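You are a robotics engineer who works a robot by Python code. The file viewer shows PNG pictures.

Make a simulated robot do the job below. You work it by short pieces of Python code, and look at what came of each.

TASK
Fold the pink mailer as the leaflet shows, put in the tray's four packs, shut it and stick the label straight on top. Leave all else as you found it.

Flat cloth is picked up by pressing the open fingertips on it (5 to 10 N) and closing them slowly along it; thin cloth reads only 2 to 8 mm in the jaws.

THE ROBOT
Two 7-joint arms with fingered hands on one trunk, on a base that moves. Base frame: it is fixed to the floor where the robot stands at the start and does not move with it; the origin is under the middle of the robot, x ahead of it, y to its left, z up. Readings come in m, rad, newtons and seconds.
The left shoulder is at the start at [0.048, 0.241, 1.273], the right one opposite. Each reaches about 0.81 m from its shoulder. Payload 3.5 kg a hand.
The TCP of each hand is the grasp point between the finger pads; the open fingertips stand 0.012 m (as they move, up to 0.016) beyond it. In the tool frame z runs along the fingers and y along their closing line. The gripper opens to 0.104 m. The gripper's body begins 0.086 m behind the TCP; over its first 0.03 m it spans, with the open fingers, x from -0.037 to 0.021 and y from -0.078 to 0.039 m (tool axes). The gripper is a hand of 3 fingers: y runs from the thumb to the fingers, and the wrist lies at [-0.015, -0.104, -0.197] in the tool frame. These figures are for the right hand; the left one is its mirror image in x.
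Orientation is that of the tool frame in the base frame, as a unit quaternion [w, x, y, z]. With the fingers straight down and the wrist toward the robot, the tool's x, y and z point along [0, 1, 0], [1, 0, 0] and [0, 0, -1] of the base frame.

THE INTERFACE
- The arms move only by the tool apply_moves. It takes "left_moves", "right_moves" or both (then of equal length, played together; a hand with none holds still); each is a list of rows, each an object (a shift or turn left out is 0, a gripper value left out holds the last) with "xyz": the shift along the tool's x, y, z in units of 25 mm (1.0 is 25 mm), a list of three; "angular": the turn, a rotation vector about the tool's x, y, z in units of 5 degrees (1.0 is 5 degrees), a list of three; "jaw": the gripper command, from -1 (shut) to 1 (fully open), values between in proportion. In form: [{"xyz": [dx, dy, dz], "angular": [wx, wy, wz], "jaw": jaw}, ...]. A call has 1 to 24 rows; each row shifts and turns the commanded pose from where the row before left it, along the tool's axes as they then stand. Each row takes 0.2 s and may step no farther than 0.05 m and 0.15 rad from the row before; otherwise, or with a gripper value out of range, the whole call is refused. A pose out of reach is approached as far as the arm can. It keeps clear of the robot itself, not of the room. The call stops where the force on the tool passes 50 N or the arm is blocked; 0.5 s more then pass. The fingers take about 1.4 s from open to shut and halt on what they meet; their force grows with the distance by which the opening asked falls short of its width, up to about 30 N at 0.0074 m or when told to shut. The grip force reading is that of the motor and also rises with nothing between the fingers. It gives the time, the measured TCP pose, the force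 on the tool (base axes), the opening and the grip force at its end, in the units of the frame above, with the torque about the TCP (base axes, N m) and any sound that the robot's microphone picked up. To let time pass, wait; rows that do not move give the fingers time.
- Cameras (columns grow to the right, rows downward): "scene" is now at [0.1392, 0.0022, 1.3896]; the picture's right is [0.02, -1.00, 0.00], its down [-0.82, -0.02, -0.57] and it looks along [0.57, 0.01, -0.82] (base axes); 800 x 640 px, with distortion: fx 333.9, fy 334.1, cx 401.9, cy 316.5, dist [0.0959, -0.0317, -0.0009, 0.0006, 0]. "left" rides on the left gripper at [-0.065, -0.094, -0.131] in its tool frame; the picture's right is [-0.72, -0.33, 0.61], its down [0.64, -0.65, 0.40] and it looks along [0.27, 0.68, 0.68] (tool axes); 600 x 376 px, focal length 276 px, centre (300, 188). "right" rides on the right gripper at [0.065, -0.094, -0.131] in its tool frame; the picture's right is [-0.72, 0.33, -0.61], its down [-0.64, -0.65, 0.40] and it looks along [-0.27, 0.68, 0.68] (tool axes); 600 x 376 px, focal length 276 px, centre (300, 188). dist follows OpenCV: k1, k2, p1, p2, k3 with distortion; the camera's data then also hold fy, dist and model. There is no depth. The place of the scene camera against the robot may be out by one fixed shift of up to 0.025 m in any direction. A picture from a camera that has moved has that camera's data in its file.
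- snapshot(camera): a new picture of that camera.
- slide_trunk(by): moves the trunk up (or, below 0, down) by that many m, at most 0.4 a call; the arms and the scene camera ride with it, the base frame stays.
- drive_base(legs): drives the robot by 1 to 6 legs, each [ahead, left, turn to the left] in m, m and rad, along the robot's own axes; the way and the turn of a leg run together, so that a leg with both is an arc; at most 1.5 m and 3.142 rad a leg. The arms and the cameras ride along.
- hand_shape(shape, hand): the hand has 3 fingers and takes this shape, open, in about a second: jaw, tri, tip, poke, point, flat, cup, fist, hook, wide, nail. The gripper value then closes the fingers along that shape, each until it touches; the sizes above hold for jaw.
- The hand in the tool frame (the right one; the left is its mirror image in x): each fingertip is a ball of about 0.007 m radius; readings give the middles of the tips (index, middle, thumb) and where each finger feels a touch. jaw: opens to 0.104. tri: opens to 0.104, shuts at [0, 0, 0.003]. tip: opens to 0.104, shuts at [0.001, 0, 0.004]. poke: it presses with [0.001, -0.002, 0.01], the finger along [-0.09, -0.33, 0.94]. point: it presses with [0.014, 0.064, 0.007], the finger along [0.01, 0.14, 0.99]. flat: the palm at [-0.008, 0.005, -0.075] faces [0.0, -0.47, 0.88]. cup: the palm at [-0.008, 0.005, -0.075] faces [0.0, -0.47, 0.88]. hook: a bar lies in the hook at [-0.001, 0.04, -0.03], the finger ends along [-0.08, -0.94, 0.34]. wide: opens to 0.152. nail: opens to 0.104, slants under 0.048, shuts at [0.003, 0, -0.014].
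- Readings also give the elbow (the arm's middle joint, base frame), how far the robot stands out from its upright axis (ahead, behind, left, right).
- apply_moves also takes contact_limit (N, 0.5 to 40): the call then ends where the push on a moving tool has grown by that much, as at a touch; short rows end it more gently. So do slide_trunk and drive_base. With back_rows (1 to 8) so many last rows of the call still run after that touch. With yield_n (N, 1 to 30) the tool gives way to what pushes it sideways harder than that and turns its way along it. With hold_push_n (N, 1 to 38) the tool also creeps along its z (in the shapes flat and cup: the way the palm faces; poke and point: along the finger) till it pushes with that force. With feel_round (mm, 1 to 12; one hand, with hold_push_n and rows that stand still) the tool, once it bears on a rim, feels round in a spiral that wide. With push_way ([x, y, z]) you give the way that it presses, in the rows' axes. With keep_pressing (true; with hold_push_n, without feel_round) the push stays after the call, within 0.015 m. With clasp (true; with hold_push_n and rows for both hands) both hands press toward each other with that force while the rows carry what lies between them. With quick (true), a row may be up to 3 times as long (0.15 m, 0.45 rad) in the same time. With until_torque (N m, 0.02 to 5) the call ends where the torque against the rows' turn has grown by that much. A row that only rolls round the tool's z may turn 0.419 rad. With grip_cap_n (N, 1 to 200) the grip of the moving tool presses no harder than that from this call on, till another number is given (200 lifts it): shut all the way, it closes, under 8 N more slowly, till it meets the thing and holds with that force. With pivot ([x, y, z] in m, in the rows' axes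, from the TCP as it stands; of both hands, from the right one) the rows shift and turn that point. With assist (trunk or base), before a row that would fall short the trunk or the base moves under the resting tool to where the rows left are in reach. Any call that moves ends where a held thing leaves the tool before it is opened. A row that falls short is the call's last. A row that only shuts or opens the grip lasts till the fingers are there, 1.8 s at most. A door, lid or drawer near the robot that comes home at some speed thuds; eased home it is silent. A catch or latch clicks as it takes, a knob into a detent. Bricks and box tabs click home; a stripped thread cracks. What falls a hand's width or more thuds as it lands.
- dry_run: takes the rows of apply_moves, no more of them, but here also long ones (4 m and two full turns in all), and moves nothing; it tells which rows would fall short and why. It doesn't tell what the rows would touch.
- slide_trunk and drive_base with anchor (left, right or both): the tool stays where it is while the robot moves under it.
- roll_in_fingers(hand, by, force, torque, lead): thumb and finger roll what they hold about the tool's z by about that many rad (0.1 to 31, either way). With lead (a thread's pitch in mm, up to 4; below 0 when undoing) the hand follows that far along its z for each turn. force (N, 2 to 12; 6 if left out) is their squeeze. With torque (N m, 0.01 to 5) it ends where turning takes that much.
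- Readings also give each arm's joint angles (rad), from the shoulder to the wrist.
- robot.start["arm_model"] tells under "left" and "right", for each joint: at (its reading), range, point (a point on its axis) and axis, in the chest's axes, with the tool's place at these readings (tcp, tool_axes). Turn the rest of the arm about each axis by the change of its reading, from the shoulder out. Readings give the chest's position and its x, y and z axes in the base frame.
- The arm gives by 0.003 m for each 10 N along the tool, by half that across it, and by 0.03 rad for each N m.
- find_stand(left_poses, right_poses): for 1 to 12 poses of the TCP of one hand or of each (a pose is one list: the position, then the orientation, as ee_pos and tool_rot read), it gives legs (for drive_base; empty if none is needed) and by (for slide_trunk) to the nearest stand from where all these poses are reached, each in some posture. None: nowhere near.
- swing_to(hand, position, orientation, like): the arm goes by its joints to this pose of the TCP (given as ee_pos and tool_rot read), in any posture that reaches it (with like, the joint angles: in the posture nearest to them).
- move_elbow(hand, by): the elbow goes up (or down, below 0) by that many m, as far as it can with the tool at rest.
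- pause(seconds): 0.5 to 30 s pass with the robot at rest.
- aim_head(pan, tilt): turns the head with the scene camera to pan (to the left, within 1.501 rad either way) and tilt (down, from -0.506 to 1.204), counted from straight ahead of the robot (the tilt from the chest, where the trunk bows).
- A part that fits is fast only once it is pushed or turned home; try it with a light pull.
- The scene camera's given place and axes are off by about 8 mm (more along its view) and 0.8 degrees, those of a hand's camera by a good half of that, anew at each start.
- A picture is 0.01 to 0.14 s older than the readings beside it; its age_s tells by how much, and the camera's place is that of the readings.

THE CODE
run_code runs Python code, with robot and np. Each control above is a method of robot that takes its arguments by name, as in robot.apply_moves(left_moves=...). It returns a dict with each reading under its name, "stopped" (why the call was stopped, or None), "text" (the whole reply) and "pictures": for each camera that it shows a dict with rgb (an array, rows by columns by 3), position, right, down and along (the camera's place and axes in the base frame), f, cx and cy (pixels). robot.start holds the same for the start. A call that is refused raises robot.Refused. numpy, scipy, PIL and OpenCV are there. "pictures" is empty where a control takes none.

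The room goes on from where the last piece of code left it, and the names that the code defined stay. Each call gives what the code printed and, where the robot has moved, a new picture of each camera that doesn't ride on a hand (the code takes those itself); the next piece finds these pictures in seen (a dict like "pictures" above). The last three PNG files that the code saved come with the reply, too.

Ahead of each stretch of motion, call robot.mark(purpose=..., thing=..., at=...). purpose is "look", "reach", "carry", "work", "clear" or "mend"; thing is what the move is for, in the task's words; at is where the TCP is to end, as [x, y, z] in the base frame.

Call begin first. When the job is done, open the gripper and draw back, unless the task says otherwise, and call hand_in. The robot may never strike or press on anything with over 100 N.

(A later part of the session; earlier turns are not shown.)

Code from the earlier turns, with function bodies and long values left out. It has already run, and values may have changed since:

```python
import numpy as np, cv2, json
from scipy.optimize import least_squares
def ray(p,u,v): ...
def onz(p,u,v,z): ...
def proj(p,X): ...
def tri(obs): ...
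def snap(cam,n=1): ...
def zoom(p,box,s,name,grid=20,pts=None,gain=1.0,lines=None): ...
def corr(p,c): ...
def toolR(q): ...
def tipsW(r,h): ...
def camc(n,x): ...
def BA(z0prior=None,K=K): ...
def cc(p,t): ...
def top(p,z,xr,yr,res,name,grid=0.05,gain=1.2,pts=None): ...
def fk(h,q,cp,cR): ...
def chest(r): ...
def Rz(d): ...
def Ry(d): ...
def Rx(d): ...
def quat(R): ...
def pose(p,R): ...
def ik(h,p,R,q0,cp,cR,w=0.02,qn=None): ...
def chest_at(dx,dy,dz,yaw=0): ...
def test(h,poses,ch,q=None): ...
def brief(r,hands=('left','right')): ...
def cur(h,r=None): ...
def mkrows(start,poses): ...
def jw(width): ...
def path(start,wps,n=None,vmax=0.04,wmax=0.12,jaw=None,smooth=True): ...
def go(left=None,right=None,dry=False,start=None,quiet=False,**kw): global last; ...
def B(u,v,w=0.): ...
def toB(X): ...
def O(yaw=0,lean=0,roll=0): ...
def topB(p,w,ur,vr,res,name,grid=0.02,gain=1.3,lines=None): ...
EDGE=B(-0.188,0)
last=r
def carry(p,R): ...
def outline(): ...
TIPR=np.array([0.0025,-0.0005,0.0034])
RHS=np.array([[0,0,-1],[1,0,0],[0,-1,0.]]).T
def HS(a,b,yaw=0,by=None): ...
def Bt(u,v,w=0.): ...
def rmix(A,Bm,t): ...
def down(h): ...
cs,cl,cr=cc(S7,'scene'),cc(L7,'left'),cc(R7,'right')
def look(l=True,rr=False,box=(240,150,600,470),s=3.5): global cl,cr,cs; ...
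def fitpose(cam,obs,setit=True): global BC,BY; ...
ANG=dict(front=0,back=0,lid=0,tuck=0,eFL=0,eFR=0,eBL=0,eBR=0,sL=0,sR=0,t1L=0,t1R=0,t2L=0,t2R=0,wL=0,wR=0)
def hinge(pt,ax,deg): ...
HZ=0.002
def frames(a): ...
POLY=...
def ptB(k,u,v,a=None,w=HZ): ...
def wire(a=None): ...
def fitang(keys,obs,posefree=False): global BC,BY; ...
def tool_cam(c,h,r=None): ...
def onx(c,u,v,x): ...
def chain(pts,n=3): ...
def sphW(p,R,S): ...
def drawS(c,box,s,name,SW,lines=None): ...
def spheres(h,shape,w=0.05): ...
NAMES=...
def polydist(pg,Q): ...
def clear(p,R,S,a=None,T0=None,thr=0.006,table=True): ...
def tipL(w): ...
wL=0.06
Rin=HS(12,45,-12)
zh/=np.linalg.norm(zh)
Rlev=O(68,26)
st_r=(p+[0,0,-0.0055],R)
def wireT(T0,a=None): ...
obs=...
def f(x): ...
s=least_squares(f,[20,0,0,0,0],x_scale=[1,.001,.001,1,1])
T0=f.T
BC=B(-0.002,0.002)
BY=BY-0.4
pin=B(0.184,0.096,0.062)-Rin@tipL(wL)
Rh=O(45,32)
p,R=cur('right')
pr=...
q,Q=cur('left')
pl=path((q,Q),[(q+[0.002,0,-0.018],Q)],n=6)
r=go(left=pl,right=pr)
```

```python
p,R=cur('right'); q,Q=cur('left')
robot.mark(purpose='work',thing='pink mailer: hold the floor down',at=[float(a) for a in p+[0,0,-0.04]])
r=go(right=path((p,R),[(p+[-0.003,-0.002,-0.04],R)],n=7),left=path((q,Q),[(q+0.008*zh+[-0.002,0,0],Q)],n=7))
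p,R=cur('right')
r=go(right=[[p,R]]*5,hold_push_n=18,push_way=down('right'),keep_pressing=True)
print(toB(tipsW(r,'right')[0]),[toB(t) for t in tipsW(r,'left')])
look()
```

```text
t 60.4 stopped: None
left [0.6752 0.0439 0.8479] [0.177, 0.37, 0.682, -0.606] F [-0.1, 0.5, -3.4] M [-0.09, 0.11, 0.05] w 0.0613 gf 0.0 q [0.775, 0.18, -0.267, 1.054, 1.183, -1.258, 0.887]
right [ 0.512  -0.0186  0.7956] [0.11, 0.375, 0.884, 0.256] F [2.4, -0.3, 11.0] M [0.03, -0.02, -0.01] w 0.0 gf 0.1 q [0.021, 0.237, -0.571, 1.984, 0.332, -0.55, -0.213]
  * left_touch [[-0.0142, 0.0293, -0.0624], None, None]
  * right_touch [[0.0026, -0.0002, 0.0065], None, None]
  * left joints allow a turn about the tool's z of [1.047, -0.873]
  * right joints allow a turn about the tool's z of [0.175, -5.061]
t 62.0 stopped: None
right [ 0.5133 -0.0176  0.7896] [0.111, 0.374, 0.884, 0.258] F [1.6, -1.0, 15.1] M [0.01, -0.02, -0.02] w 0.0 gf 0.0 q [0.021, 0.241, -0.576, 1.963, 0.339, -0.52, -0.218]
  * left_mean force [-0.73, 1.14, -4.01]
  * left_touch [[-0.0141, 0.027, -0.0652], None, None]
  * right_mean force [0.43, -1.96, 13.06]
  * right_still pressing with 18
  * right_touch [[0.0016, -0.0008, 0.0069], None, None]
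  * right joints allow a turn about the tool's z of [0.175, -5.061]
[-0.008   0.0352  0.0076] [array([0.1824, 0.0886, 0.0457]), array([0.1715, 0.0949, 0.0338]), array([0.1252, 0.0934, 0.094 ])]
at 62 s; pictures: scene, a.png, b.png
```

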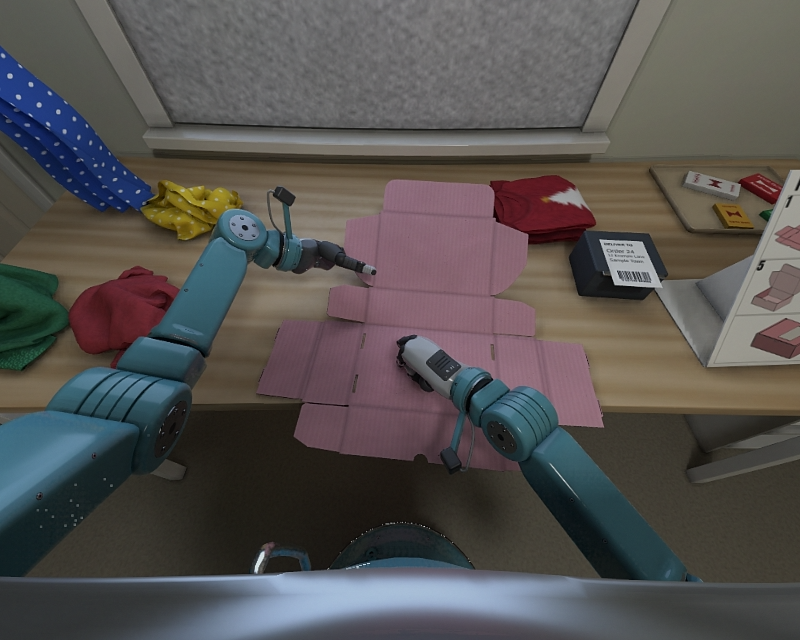

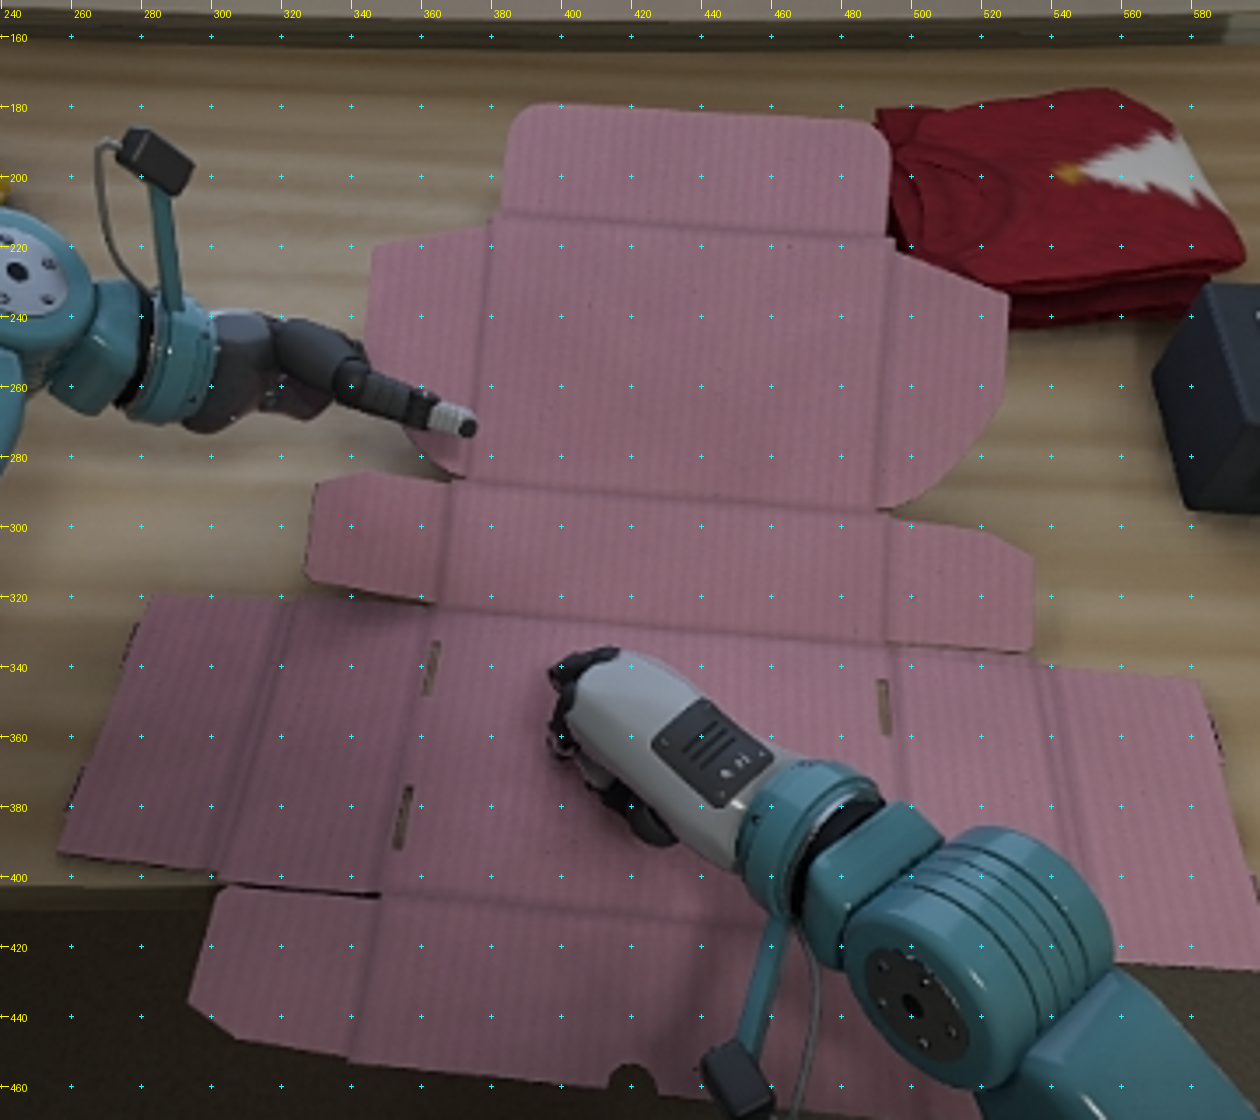

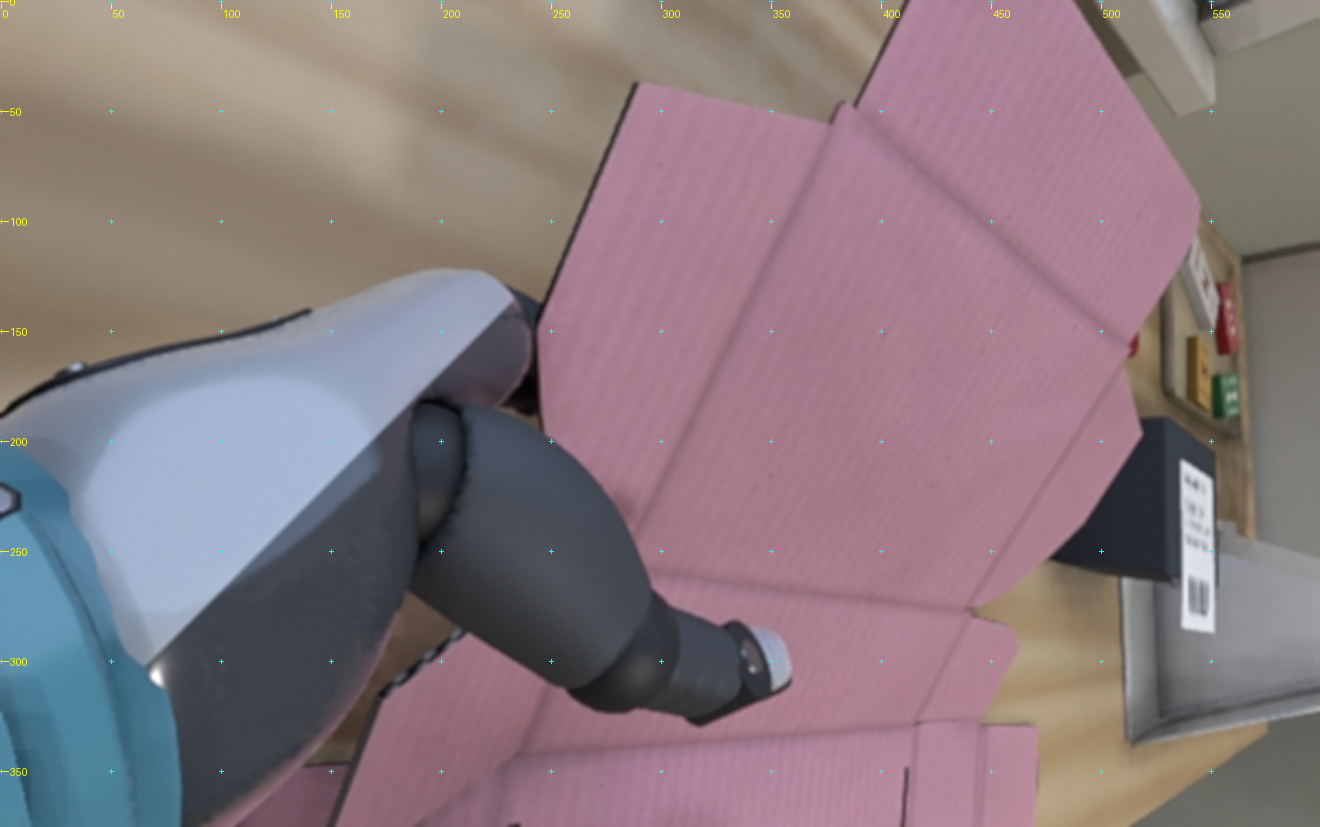

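```python
fitpose(cs,dict(slotBL=(362.8,340.5),slotFL=(354.8,383.3),slotBR=(492,351.3),iwFL=(256,393.3),iwBL=(282.3,320),iwBR=(582,344.3)))
ANG.update(back=28)
fitang(['back','lid','wL','eBL'],[(cs,'wL',.275,.175,(346,220)),(cs,'wR',.275,-.175,(528,233.5)),(cs,'lid',.152,.111,(372.5,286)),(cs,'lid',.152,-.111,(490,294.7)),(cl,'wL',.275,.175,(289,37)),(cl,'wL',.215,.175,(244,149)),(cl,'lid',.304,.111,(382.5,45.5)),(cs,'eBL',.134,.194,(330,287.7)),(cl,'eBL',.134,.194,(173,315))])
print([toB(t) for t in tipsW(last,'left')],toB(tipsW(last,'right')[0]),toB(EDGE))
zoom(cs,(240,150,620,470),3.5,'a.png',lines=wire())
print(clear(*cur('left'),spheres('left','jaw',wL)))
```

```text
pose [ 0.5089 -0.0601 -3.0101] res [ 0.1 -0.5 -0.1 -0.5 -0.5 -0.1 -1.4 -0.1  1.5 -1.5  0.3  2.7]
{'back': np.float64(22.6), 'lid': np.float64(4.7), 'wL': np.float64(10.8), 'eBL': np.float64(27.7)}  res [ 0.3  1.  -1.   1.8  0.7  1.  -1.   1.2 -2.   3.1 -4.4  8.8 -0.8  3.7 -0.3 -0.2 -2.1  2.1]
[array([0.1907, 0.1077, 0.0457]), array([0.1796, 0.1135, 0.0338]), array([0.1334, 0.11  , 0.094 ])] [0.0028 0.0462 0.0076] [-0.0647  0.0123  0.    ]
lid:i0_[-1] wL:i8_[-3]
at 62 s; pictures: a.png
```

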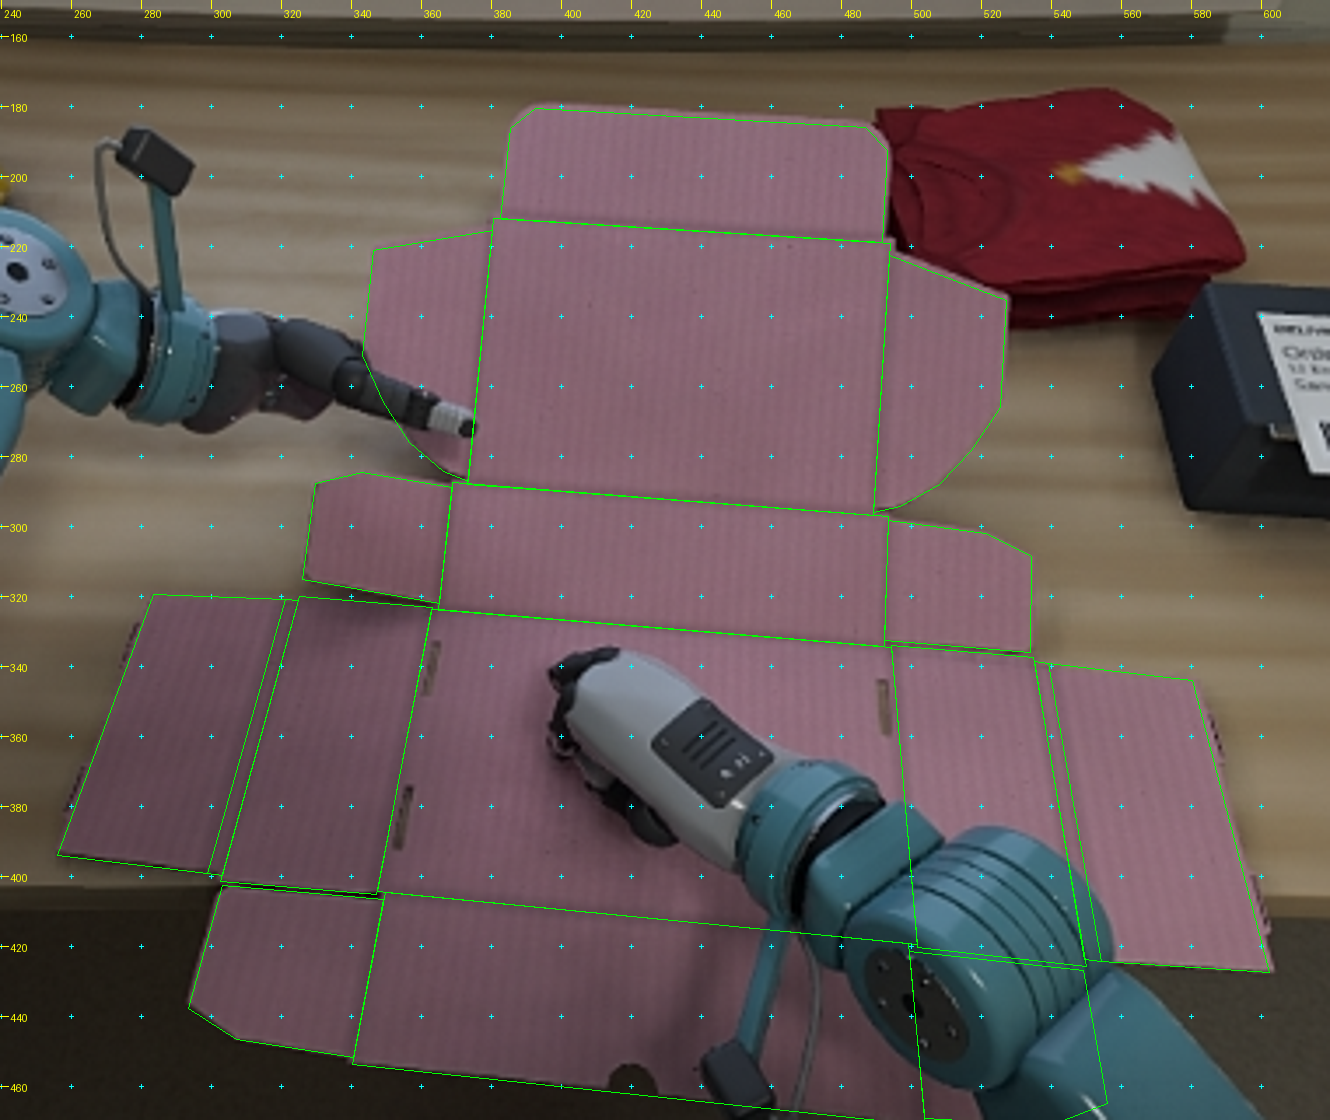

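```python
def wallpt(phi,s,v,n,sgn=1):
    c,si=np.cos(np.radians(phi)),np.sin(np.radians(phi))
    return B(sgn*(0.0787+s*c-n*si),v,0.002+s*si+n*c)
def arcB(phi):
    t=(phi-25)/(92-25)
    R=HS(12,45-40*t,-9+2*t); s=0.12-0.024*min(1,t*1.3)
    return [wallpt(phi,s,0.107-0.004*t,-0.008)-R@tipL(wL),R,None]
for phi in(25,35,45,60,75,92):
    w=arcB(phi); print(phi,toB(w[0]),clear(w[0],w[1],spheres('left','jaw',wL),dict(ANG,back=phi,lid=0,wL=0)))
print(toB(cur('left')[0]))
ps=[arcB(f) for f in(28,33,40,47,54,60)]
robot.mark(purpose='work',thing='pink mailer: back wall',at=[float(a) for a in arcB(92)[0]])
r=go(left=ps)
print([toB(t) for t in tipsW(r,'left')],r['right_ft_force'])
look()
```

```text
25 [0.1609 0.111  0.0679] lid:i0_[-0] wL:i7_[-8]
35 [0.1458 0.1113 0.0809] lid:i0_[-0] wL:i8+[-8]
45 [0.129  0.1115 0.0905] lid:i0_[-0] wL:i8_[-7]
60 [0.102  0.1117 0.0983] lid:i0_[-0] wL:i8_[-3]
75 [0.075  0.1119 0.0983] back:m0_[4] lid:i0_[-0] wL:m0_[1]
92 [0.0468 0.1119 0.0967] back:m0_[3] lid:m0_[-2] wL:m0_[-0]
[0.1606 0.1128 0.0681]
t 63.7 stopped: None
left [0.6207 0.0457 0.8785] [0.295, 0.482, 0.611, -0.555] F [2.4, 0.7, 0.2] M [-0.01, -0.01, 0.02] w 0.0611 gf 0.0 q [0.49, 0.264, -0.211, 1.503, 1.293, -1.124, 0.702]
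  * left_touch [[-0.0069, 0.0318, 0.0037], None, None]
  * right_still pressing with 18
  * right_touch [[0.001, -0.0004, 0.0071], None, None]
  * left joints allow a turn about the tool's z of [1.222, -1.745]
[array([0.1433, 0.1057, 0.0884]), array([0.1371, 0.1093, 0.0727]), array([0.0713, 0.1111, 0.1131])] [-0.7, -0.1, 18.8]
at 64 s; pictures: scene, a.png, b.png
```

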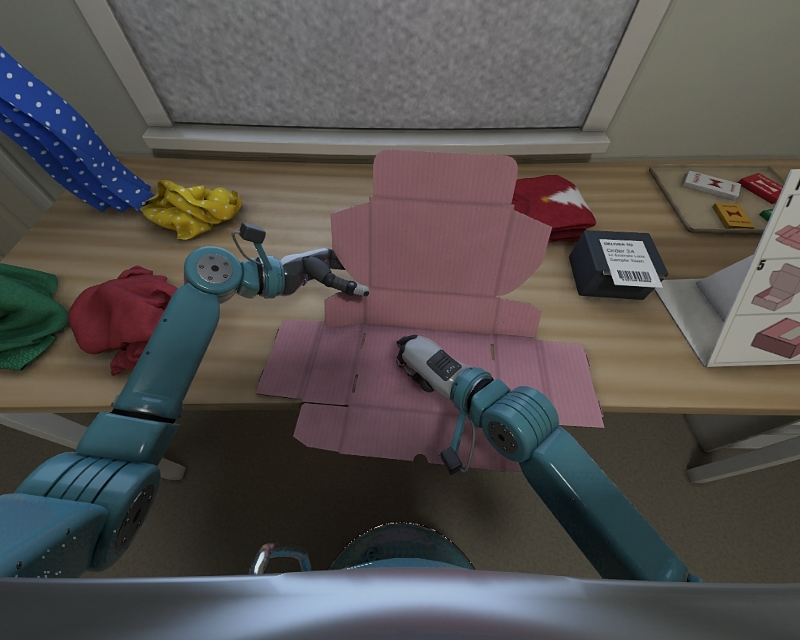

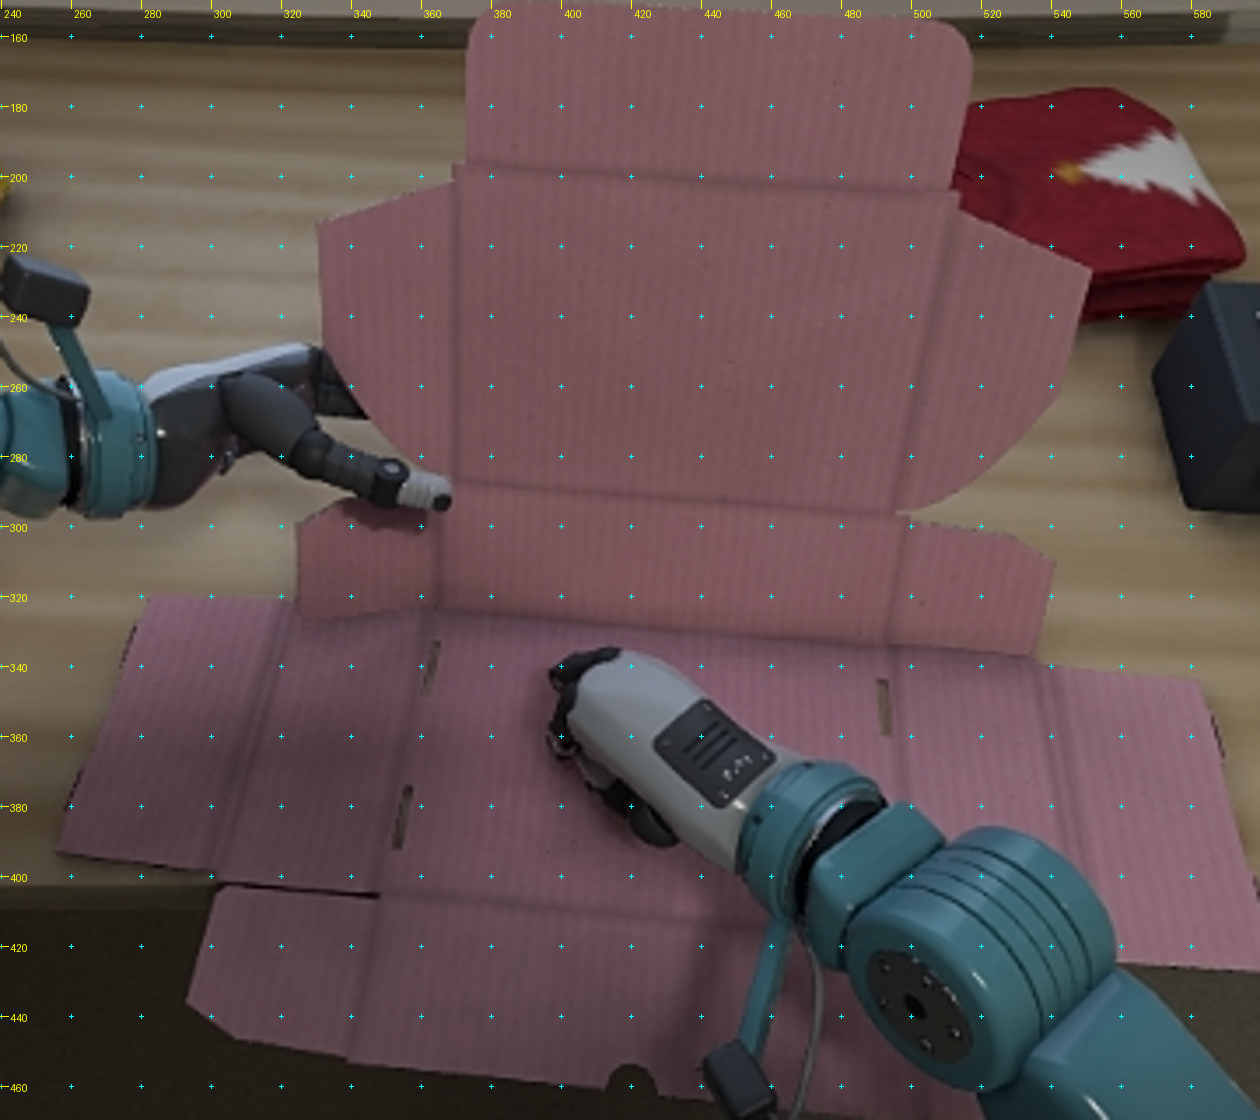

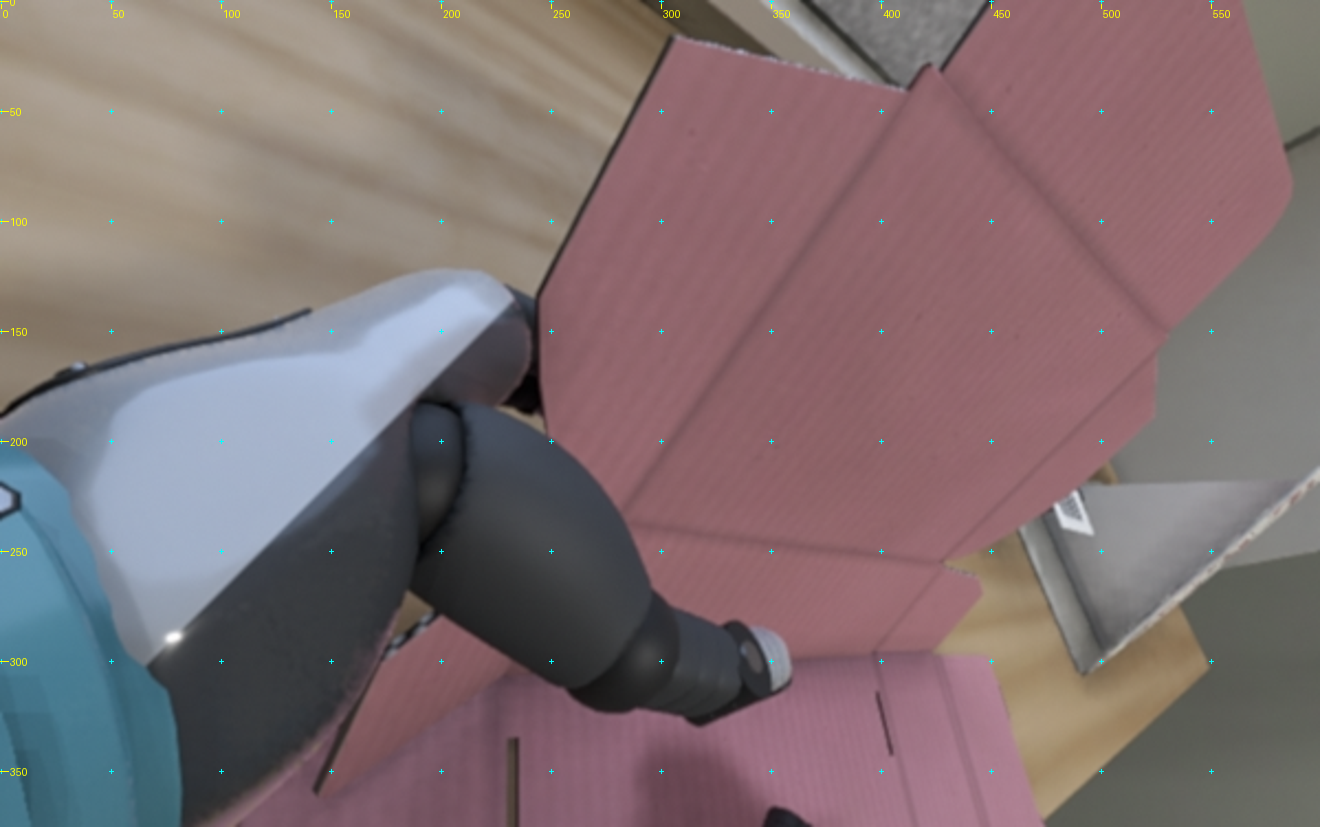

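```python
from scipy.optimize import minimize
def dists(p,R,S,a,keys=None):
    W=sphW(p,R,S); Q=(W[:,:3]-BC)@Rz(BY); T=frames(a); D={};N={}
    for k in keys or POLY:
        M=T[k]; q=(Q-M[:3,3])@M[:3,:3]; D[k]=polydist(POLY[k],q)-W[:,3]; N[k]=q
    return D,N,W
PH=124; A124=dict(ANG,back=PH,lid=1,wL=0,eBL=0)
def forkpose(x,phi=PH):
    s,v,w=x[3],x[4],x[5]
    R=Rz(BY)@Ry(-(phi-90))@Rx(x[0])@Rz(x[1])@Ry(x[2])@RHS
    return wallpt(phi,s,v,-0.0083)-R@tipL(w),R,w
def cost(x,verbose=False):
    p,R,w=forkpose(x); S=spheres('left','jaw',w)
    D,N,W=dists(p,R,S,A124,['back','lid','wL','eBL','sL','t2L','floor'])
    c=0
    th=np.arange(20,30); oth=np.array([i for i in range(len(S)) if i not in th and i>1 and i not in(10,11)])
    m=min(min(D[k][oth].min() for k in D),min(D[k][th].min() for k in('back','lid','wL','sL','t2L','floor')),(W[:,2]-0.78-W[:,3]).min()-0.004)
    c+=-min(m,0.009)*1000
    i=20+D['eBL'][th].argmin(); q=N['eBL'][i]
    c+=abs(D['eBL'][i])*3000+max(0,0.006-q[2])*3000+max(0,q[0]-0.137)*2000+max(0,q[1]-0.185)*2000
    lev=q[1]-0.1193; c+=max(0,0.04-lev)*300
    c+=max(0,-min(D[k][[10,11]].min() for k in D))*2000+max(0,x[4]-0.118)*1000+max(0,x[3]-0.12)*1000+max(0,0.045-x[3])*1000+max(0,w-0.1)*3000+max(0,0.0-w)*3000
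    if verbose: print(np.round(x,3),'margin %.1f'%(m*1000),NAMES[i],'lever %.3f s %.3f'%(lev,q[0]-0.0787),clear(p,R,S,A124,thr=0.009),'cost %.1f'%c)
    return c
rng=np.random.default_rng(0); sols=[]
sc=np.array([10,10,10,.01,.01,.01])
for x0 in([45,0,-60,0.09,0.11,0.055],[35,-10,-50,0.08,0.11,0.05],[15,-20,0,0.055,0.118,0.005],[50,10,-70,0.10,0.11,0.07],[25,-25,-30,0.07,0.115,0.02]):
    s=minimize(lambda z:cost(z*sc),np.array(x0)/sc,method='Nelder-Mead',options=dict(maxfev=700,initial_simplex=np.r_[[np.array(x0)/sc],np.array(x0)/sc+np.eye(6)*0.6]))
    cost(s.x*sc,True); sols.append(s.x*sc)
```

```text
[ 44.605   0.841 -71.303   0.095   0.118   0.05 ] margin -2.6 t0 lever 0.043 s 0.051 lid:i0_[3] eBL:t0+[-0] wL:i8_[-3] cost 2.6
[ 34.346 -21.623 -56.696   0.085   0.111   0.052] margin 5.7 t4 lever 0.066 s 0.059 back:i0_[8] lid:i0_[0] eBL:t4+[-0] wL:i0_[0] cost -3.6
[ 25.629 -31.447  -1.826   0.059   0.121   0.004] margin 9.0 t0 lever 0.014 s 0.058 back:i0_[0] eBL:t0+[-0] cost 2.2
[ 51.351  14.485 -75.46    0.101   0.112   0.069] margin -9.0 t0 lever 0.055 s 0.047 lid:i1_[-0] eBL:t0+[0] wL:i6+[-9] TABLE:cam[9] cost 9.0
[ 31.887 -28.946 -41.969   0.071   0.117   0.036] margin 8.5 t4 lever 0.066 s 0.061 back:i0_[0] lid:i0_[3] eBL:t4+[-0] wL:i0_[1] cost -3.4
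at 64 s; pictures: none, as the robot has not moved
```

```python
def cost(x,verbose=False):
    p,R,w=forkpose(x); S=spheres('left','jaw',w)
    D,N,W=dists(p,R,S,A124,['back','lid','wL','eBL','sL','t2L','floor'])
    th=np.arange(20,30); oth=np.array([i for i in range(len(S)) if i not in th and i>3 and i not in(10,11,12,13)])
    m=min(min(D[k][oth].min() for k in D),min(D[k][th].min() for k in('lid','wL','sL','t2L','floor')),(W[:,2]-0.78-W[:,3]).min()-0.006)
    c=-min(m,0.008)*1000
    i=20+D['eBL'][th].argmin(); q=N['eBL'][i]
    c+=abs(D['eBL'][i])*3000+max(0,0.006-q[2])*3000+max(0,q[0]-0.128)*1000+max(0,q[1]-0.182)*1000
    lev=q[1]-0.1193; c+=max(0,0.035-lev)*500
    c+=max(0,-min(D[k][[1,2,3,10,11,12,13]].min() for k in D))*2000+max(0,x[4]-0.114)*1000+max(0,x[3]-0.12)*1000+max(0,0.055-x[3])*1000+max(0,w-0.1)*3000+max(0,0.0-w)*3000
    if verbose: print(np.round(x,3),'margin %.1f'%(m*1000),NAMES[i],'lever %.3f s %.3f'%(lev,q[0]-0.0787),clear(p,R,S,A124,thr=0.012),'cost %.1f'%c,'thumb',np.round(N['eBL'][[20,23,26,29]]-[0.0787,0,0],3).tolist())
    return c
sols=[]
for x0 in([34,-21,-56,0.08,0.11,0.05],[32,-29,-42,0.065,0.113,0.036],[25,-30,-20,0.06,0.113,0.02],[35,-15,-60,0.07,0.11,0.05],[25,-25,-55,0.08,0.105,0.06],[40,-20,-45,0.06,0.11,0.04]):
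    x=np.array(x0)
    for rep in range(2):
        s=minimize(lambda z:cost(z*sc),x/sc,method='Nelder-Mead',options=dict(maxfev=500,initial_simplex=np.r_[[x/sc],x/sc+np.eye(6)*0.5])); x=s.x*sc
    cost(x,True); sols.append(x)
```

```text
[ 38.514 -14.821 -62.542   0.085   0.106   0.055] margin 8.2 t4 lever 0.063 s 0.059 back:i0_[8] lid:i0_[0] eBL:t4+[0] wL:i0_[2] cost 1.5 thumb [[0.039, 0.153, 0.02], [0.051, 0.173, 0.015], [0.074, 0.2, 0.006], [0.094, 0.205, -0.006]]
[ 43.12   -6.348 -58.638   0.058   0.109   0.028] margin 8.0 t5 lever 0.062 s 0.056 back:i0_[0] lid:i2_[4] eBL:t5+[0] wL:i2_[4] TABLE:t0[16] cost -1.8 thumb [[0.031, 0.138, 0.011], [0.041, 0.162, 0.014], [0.063, 0.192, 0.013], [0.084, 0.197, 0.003]]
[ 29.78  -38.508 -19.085   0.055   0.114   0.031] margin 17.8 t4 lever 0.060 s 0.065 back:i0_[0] lid:i0_[12] eBL:t4+[-0] cost 7.5 thumb [[0.051, 0.147, 0.026], [0.06, 0.17, 0.018], [0.074, 0.198, -0.001], [0.081, 0.201, -0.023]]
[ 32.873 -10.388 -59.421   0.075   0.113   0.043] margin 8.0 t5 lever 0.071 s 0.054 back:i0_[1] lid:i0_[0] eBL:t5+[-0] wL:i0_[0] TABLE:cam[14] cost 4.6 thumb [[0.033, 0.146, 0.018], [0.042, 0.17, 0.017], [0.06, 0.2, 0.011], [0.079, 0.208, 0.001]]
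[ 41.097  -5.083 -58.896   0.059   0.111   0.025] margin 7.9 t5 lever 0.063 s 0.055 back:i0_[0] lid:i1_[4] eBL:t5+[0] wL:i2_[4] cost -2.3 thumb [[0.033, 0.137, 0.009], [0.042, 0.162, 0.013], [0.062, 0.192, 0.013], [0.083, 0.198, 0.004]]
[ 35.322 -22.31  -46.158   0.067   0.103   0.041] margin 8.3 t5 lever 0.063 s 0.061 back:i0_[0] lid:i0_[2] eBL:t5+[-0] wL:i1_[5] TABLE:t0[14] cost 4.0 thumb [[0.039, 0.14, 0.026], [0.049, 0.163, 0.021], [0.067, 0.191, 0.009], [0.084, 0.197, -0.007]]
at 64 s; pictures: none, as the robot has not moved
```

```python
def keyR(phi,a,yaw,b): return Rz(BY)@Ry(-(phi-90))@Rx(a)@Rz(yaw)@Ry(b)@RHS
def keyseq(keys,ns):
    out=[]
    for (k0,k1),n in zip(zip(keys[:-1],keys[1:]),ns):
        for t in np.arange(1,n+1)/n:
            phi,s,v,w=[(1-t)*k0[i]+t*k1[i] for i in range(4)]; R=rmix(k0[4],k1[4],t)
            out.append((wallpt(phi,s,v,-0.0083)-R@tipL(w),R,w,phi))
    return out
def simear(seq,th=27.7):
    for p,R,w,phi in seq:
        S=spheres('left','jaw',w); info=''
        while True:
            a=dict(ANG,back=phi,lid=1,wL=0,eBL=th); D,N,W=dists(p,R,S,a,['eBL'])
            d=D['eBL'].copy(); d[[0,1,10,11]]+=0.002; i=d.argmin()
            if d[i]>=0 or th<-6: break
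            q=N['eBL'][i]; info='%s nfrac %.2f'%(NAMES[i],(q[2]-0.002)/(D['eBL'][i]+W[i,3])); th-=0.5
        print('phi %.0f w %.3f ear %.1f'%(phi,w,th),info,'|',clear(p,R,S,a,thr=0.005))
K0=(60,0.1037,0.105,0.06,cur('left')[1])
keys=[K0,(82,0.088,0.106,0.07,keyR(82,22,-12,-8)),(90,0.062,0.11,0.07,keyR(90,40,-12,-32)),(93,0.058,0.11,0.027,keyR(93,42,-6,-59)),(124,0.058,0.11,0.027,keyR(124,42,-6,-59))]
simear(keyseq(keys,[5,6,8,3]))
```

```text
phi 64 w 0.062 ear 27.7  | lid:i0_[1] wL:i8_[-1]
phi 69 w 0.064 ear 27.7  | lid:i0_[1] wL:i8_[0]
phi 73 w 0.066 ear 27.7  | back:m0_[4] lid:i0_[0] wL:i8_[2]
phi 78 w 0.068 ear 27.7  | back:m0_[3] lid:i0_[0] wL:i1_[2]
phi 82 w 0.070 ear 27.7  | back:m0_[2] lid:i0_[0] wL:i0_[2]
phi 83 w 0.070 ear 27.7  | back:m0_[4] lid:i0_[0] wL:i0_[2]
phi 85 w 0.070 ear 27.7  | back:i0_[4] lid:i0_[0] wL:i0_[1]
phi 86 w 0.070 ear 27.7  | back:i0_[1] lid:i0_[0] wL:i0_[1]
phi 87 w 0.070 ear 27.7  | back:i0_[0] lid:i0_[0] wL:i0_[1]
phi 89 w 0.070 ear 27.7  | back:i0_[0] lid:i0_[2] eBL:i1_[4] wL:i1_[3]
phi 90 w 0.070 ear 27.7  | back:i0_[0] lid:i1_[4] eBL:i2_[4] wL:i2_[4]
phi 90 w 0.065 ear 26.2 t5 nfrac 0.57 | back:i0_[0] lid:i1_[4] eBL:t5+[0] wL:i2_[5]
phi 91 w 0.059 ear 20.7 t5 nfrac 0.87 | back:i0_[0] lid:i1_[4] eBL:t5+[1] wL:i2_[5]
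phi 91 w 0.054 ear 16.7 t5 nfrac 0.97 | back:i0_[0] lid:i1_[4] eBL:t5+[1] wL:i2_[5]
phi 92 w 0.049 ear 13.2 t5 nfrac 1.00 | back:i0_[0] lid:i1_[5] eBL:t5+[1]
phi 92 w 0.043 ear 9.7 t6 nfrac 0.68 | back:i0_[0] lid:i1_[5] eBL:t6+[0] wL:i2_[5]
phi 92 w 0.038 ear 5.7 t6 nfrac 0.81 | back:i0_[0] lid:i2_[5] eBL:t6+[0] wL:i2_[5]
phi 93 w 0.032 ear 2.2 t6 nfrac 0.88 | back:i0_[0] lid:i2_[5] eBL:t6+[1] wL:i2_[5]
phi 93 w 0.027 ear -0.8 t6 nfrac 0.92 | back:i0_[0] lid:i2_[4] eBL:t6+[0] wL:i2_[5]
phi 103 w 0.027 ear -0.8  | back:i0_[0] lid:i2_[4] eBL:t6+[0] wL:i2_[5]
phi 114 w 0.027 ear -0.8  | back:i0_[0] lid:i2_[4] eBL:t6+[0] wL:i2_[5]
phi 124 w 0.027 ear -0.8  | back:i0_[0] lid:i2_[4] eBL:t6+[0] wL:i2_[5]
at 64 s; pictures: none, as the robot has not moved
```

```python
for phi in(110,118,124,130): print(phi,clear(*cur('right'),spheres('right','poke'),dict(ANG,back=phi,lid=1,wL=0),thr=0.02,table=False))
seq=keyseq(keys[:3],[6,6]); ps=[[p,R,jw(w)] for p,R,w,phi in seq]
full=[[p,R,jw(w)] for p,R,w,phi in keyseq(keys,[6,6,5,5])]
go(left=full,dry=True)
r=go(left=ps)
print([toB(t) for t in tipsW(r,'left')],r['right_ft_force'])
look(box=(200,130,620,470),s=3.3)
```

```text
110 floor:i0+[-1]
118 floor:i0+[-1] back:m6+[19] lid:m6+[18]
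124 floor:i0+[-1] back:m6+[12] lid:knuck+[5]
130 floor:i0+[-1] back:m6+[6] lid:knuck+[-9]
every row is in reach
left fingertips at the last pose, as now bent (base frame): [[0.565, 0.035, 0.847], [0.582, 0.039, 0.849], [0.567, 0.085, 0.789]]
t 66.5 stopped: None
left [0.5703 0.0729 0.8323] [0.315, 0.82, 0.375, -0.295] F [4.8, -0.8, 2.0] M [-0.06, 0.01, 0.1] w 0.0705 gf 0.1 q [0.447, 0.318, -0.194, 1.421, 1.539, -1.222, -0.469]
  * left_touch [[-0.0078, 0.0377, 0.0047], None, None]
  * right_still pressing with 18
  * right_touch [[0.0021, 0.0007, 0.0068], None, None]
  * left joints allow a turn about the tool's z of [1.047, -3.142]
[array([0.0851, 0.1115, 0.065 ]), array([0.0935, 0.1181, 0.0535]), array([0.018 , 0.1535, 0.0375])] [-2.2, -1.8, 17.0]
at 67 s; pictures: scene, a.png, b.png
```

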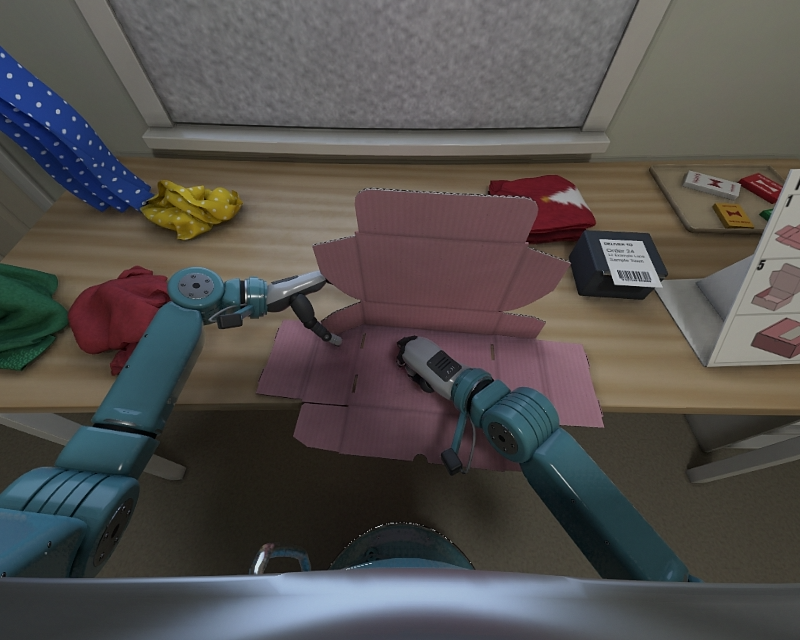

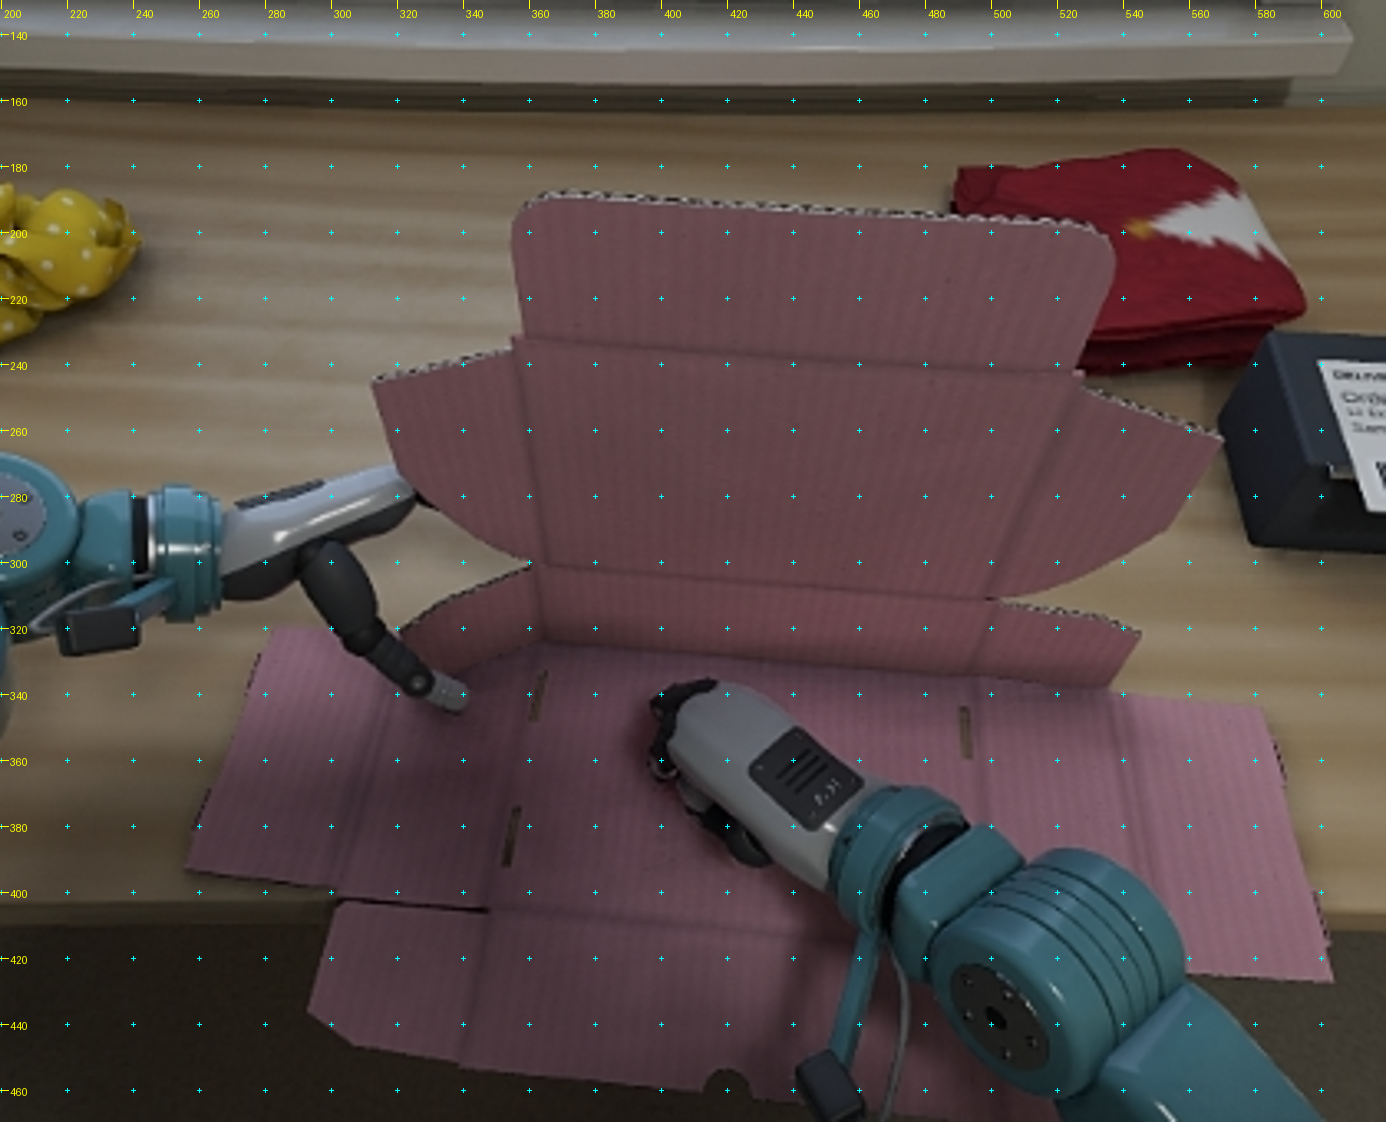

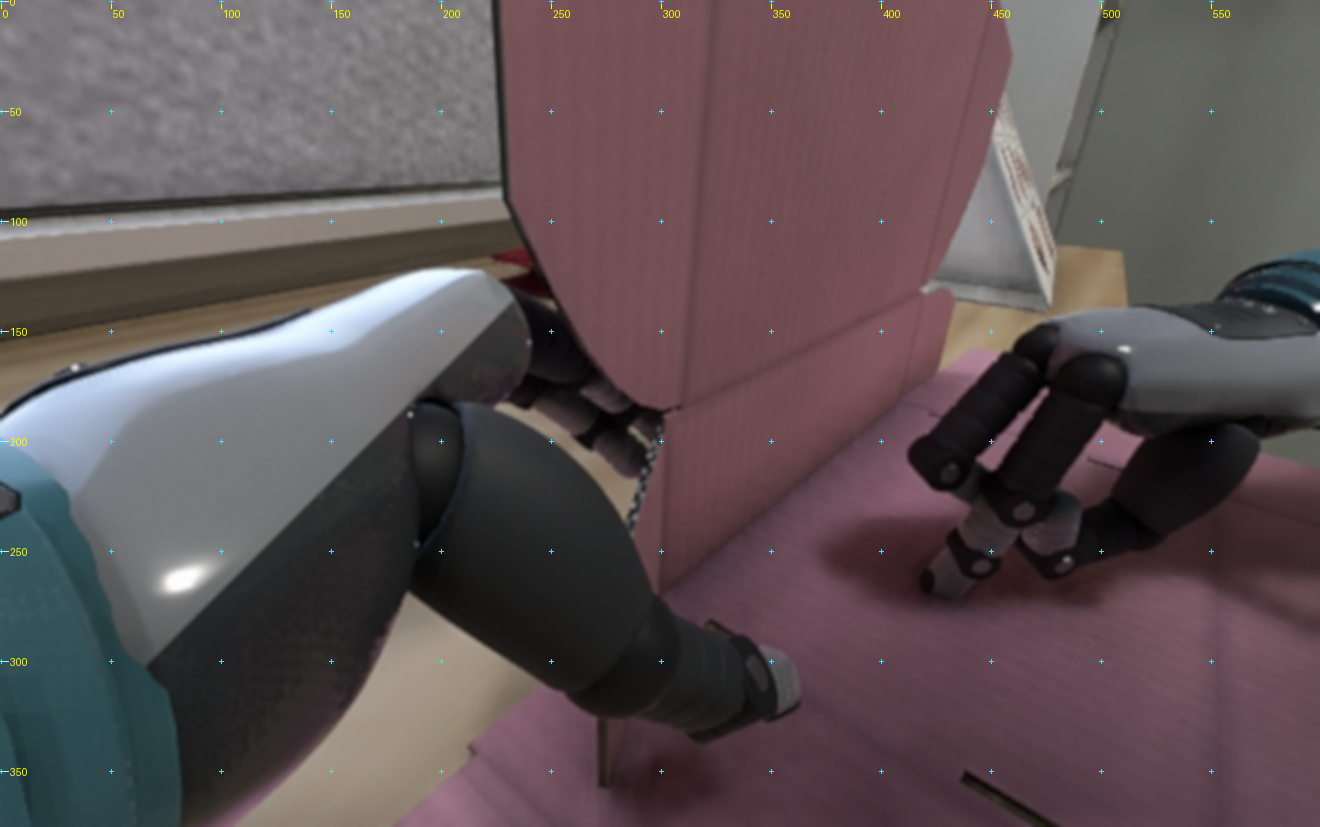

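```python
ps=[[p,R,jw(w)] for p,R,w,phi in keyseq(keys[2:4],[6])]
r=go(left=ps)
print([toB(t) for t in tipsW(r,'left')],r['right_ft_force'])
look(box=(200,170,620,470),s=3.3)
ANG.update(back=92,lid=0,wL=0,eBL=0)
zoom(cs,(260,220,420,380),8,'c.png',lines=wire())
```

```text
t 68.2 stopped: None
left [0.5949 0.0627 0.8272] [0.38, 0.894, 0.19, -0.142] F [2.5, 1.5, 2.9] M [-0.01, 0.06, 0.1] w 0.0186 gf 3.3 q [0.595, 0.229, -0.169, 1.1, 1.695, -1.372, -1.169]
  * left_touch [[-0.01, 0.013, 0.0037], None, [0.0022, -0.003, 0.0015]]
  * right_still pressing with 18
  * right_touch [[0.0019, 0.001, 0.0064], None, None]
  * left joints allow a turn about the tool's z of [0.524, -3.84]
[array([0.0811, 0.1135, 0.0581]), array([0.0965, 0.1184, 0.0503]), array([0.0745, 0.1316, 0.043 ])] [-3.0, -1.7, 16.4]
at 69 s; pictures: scene, a.png, b.png, c.png
```

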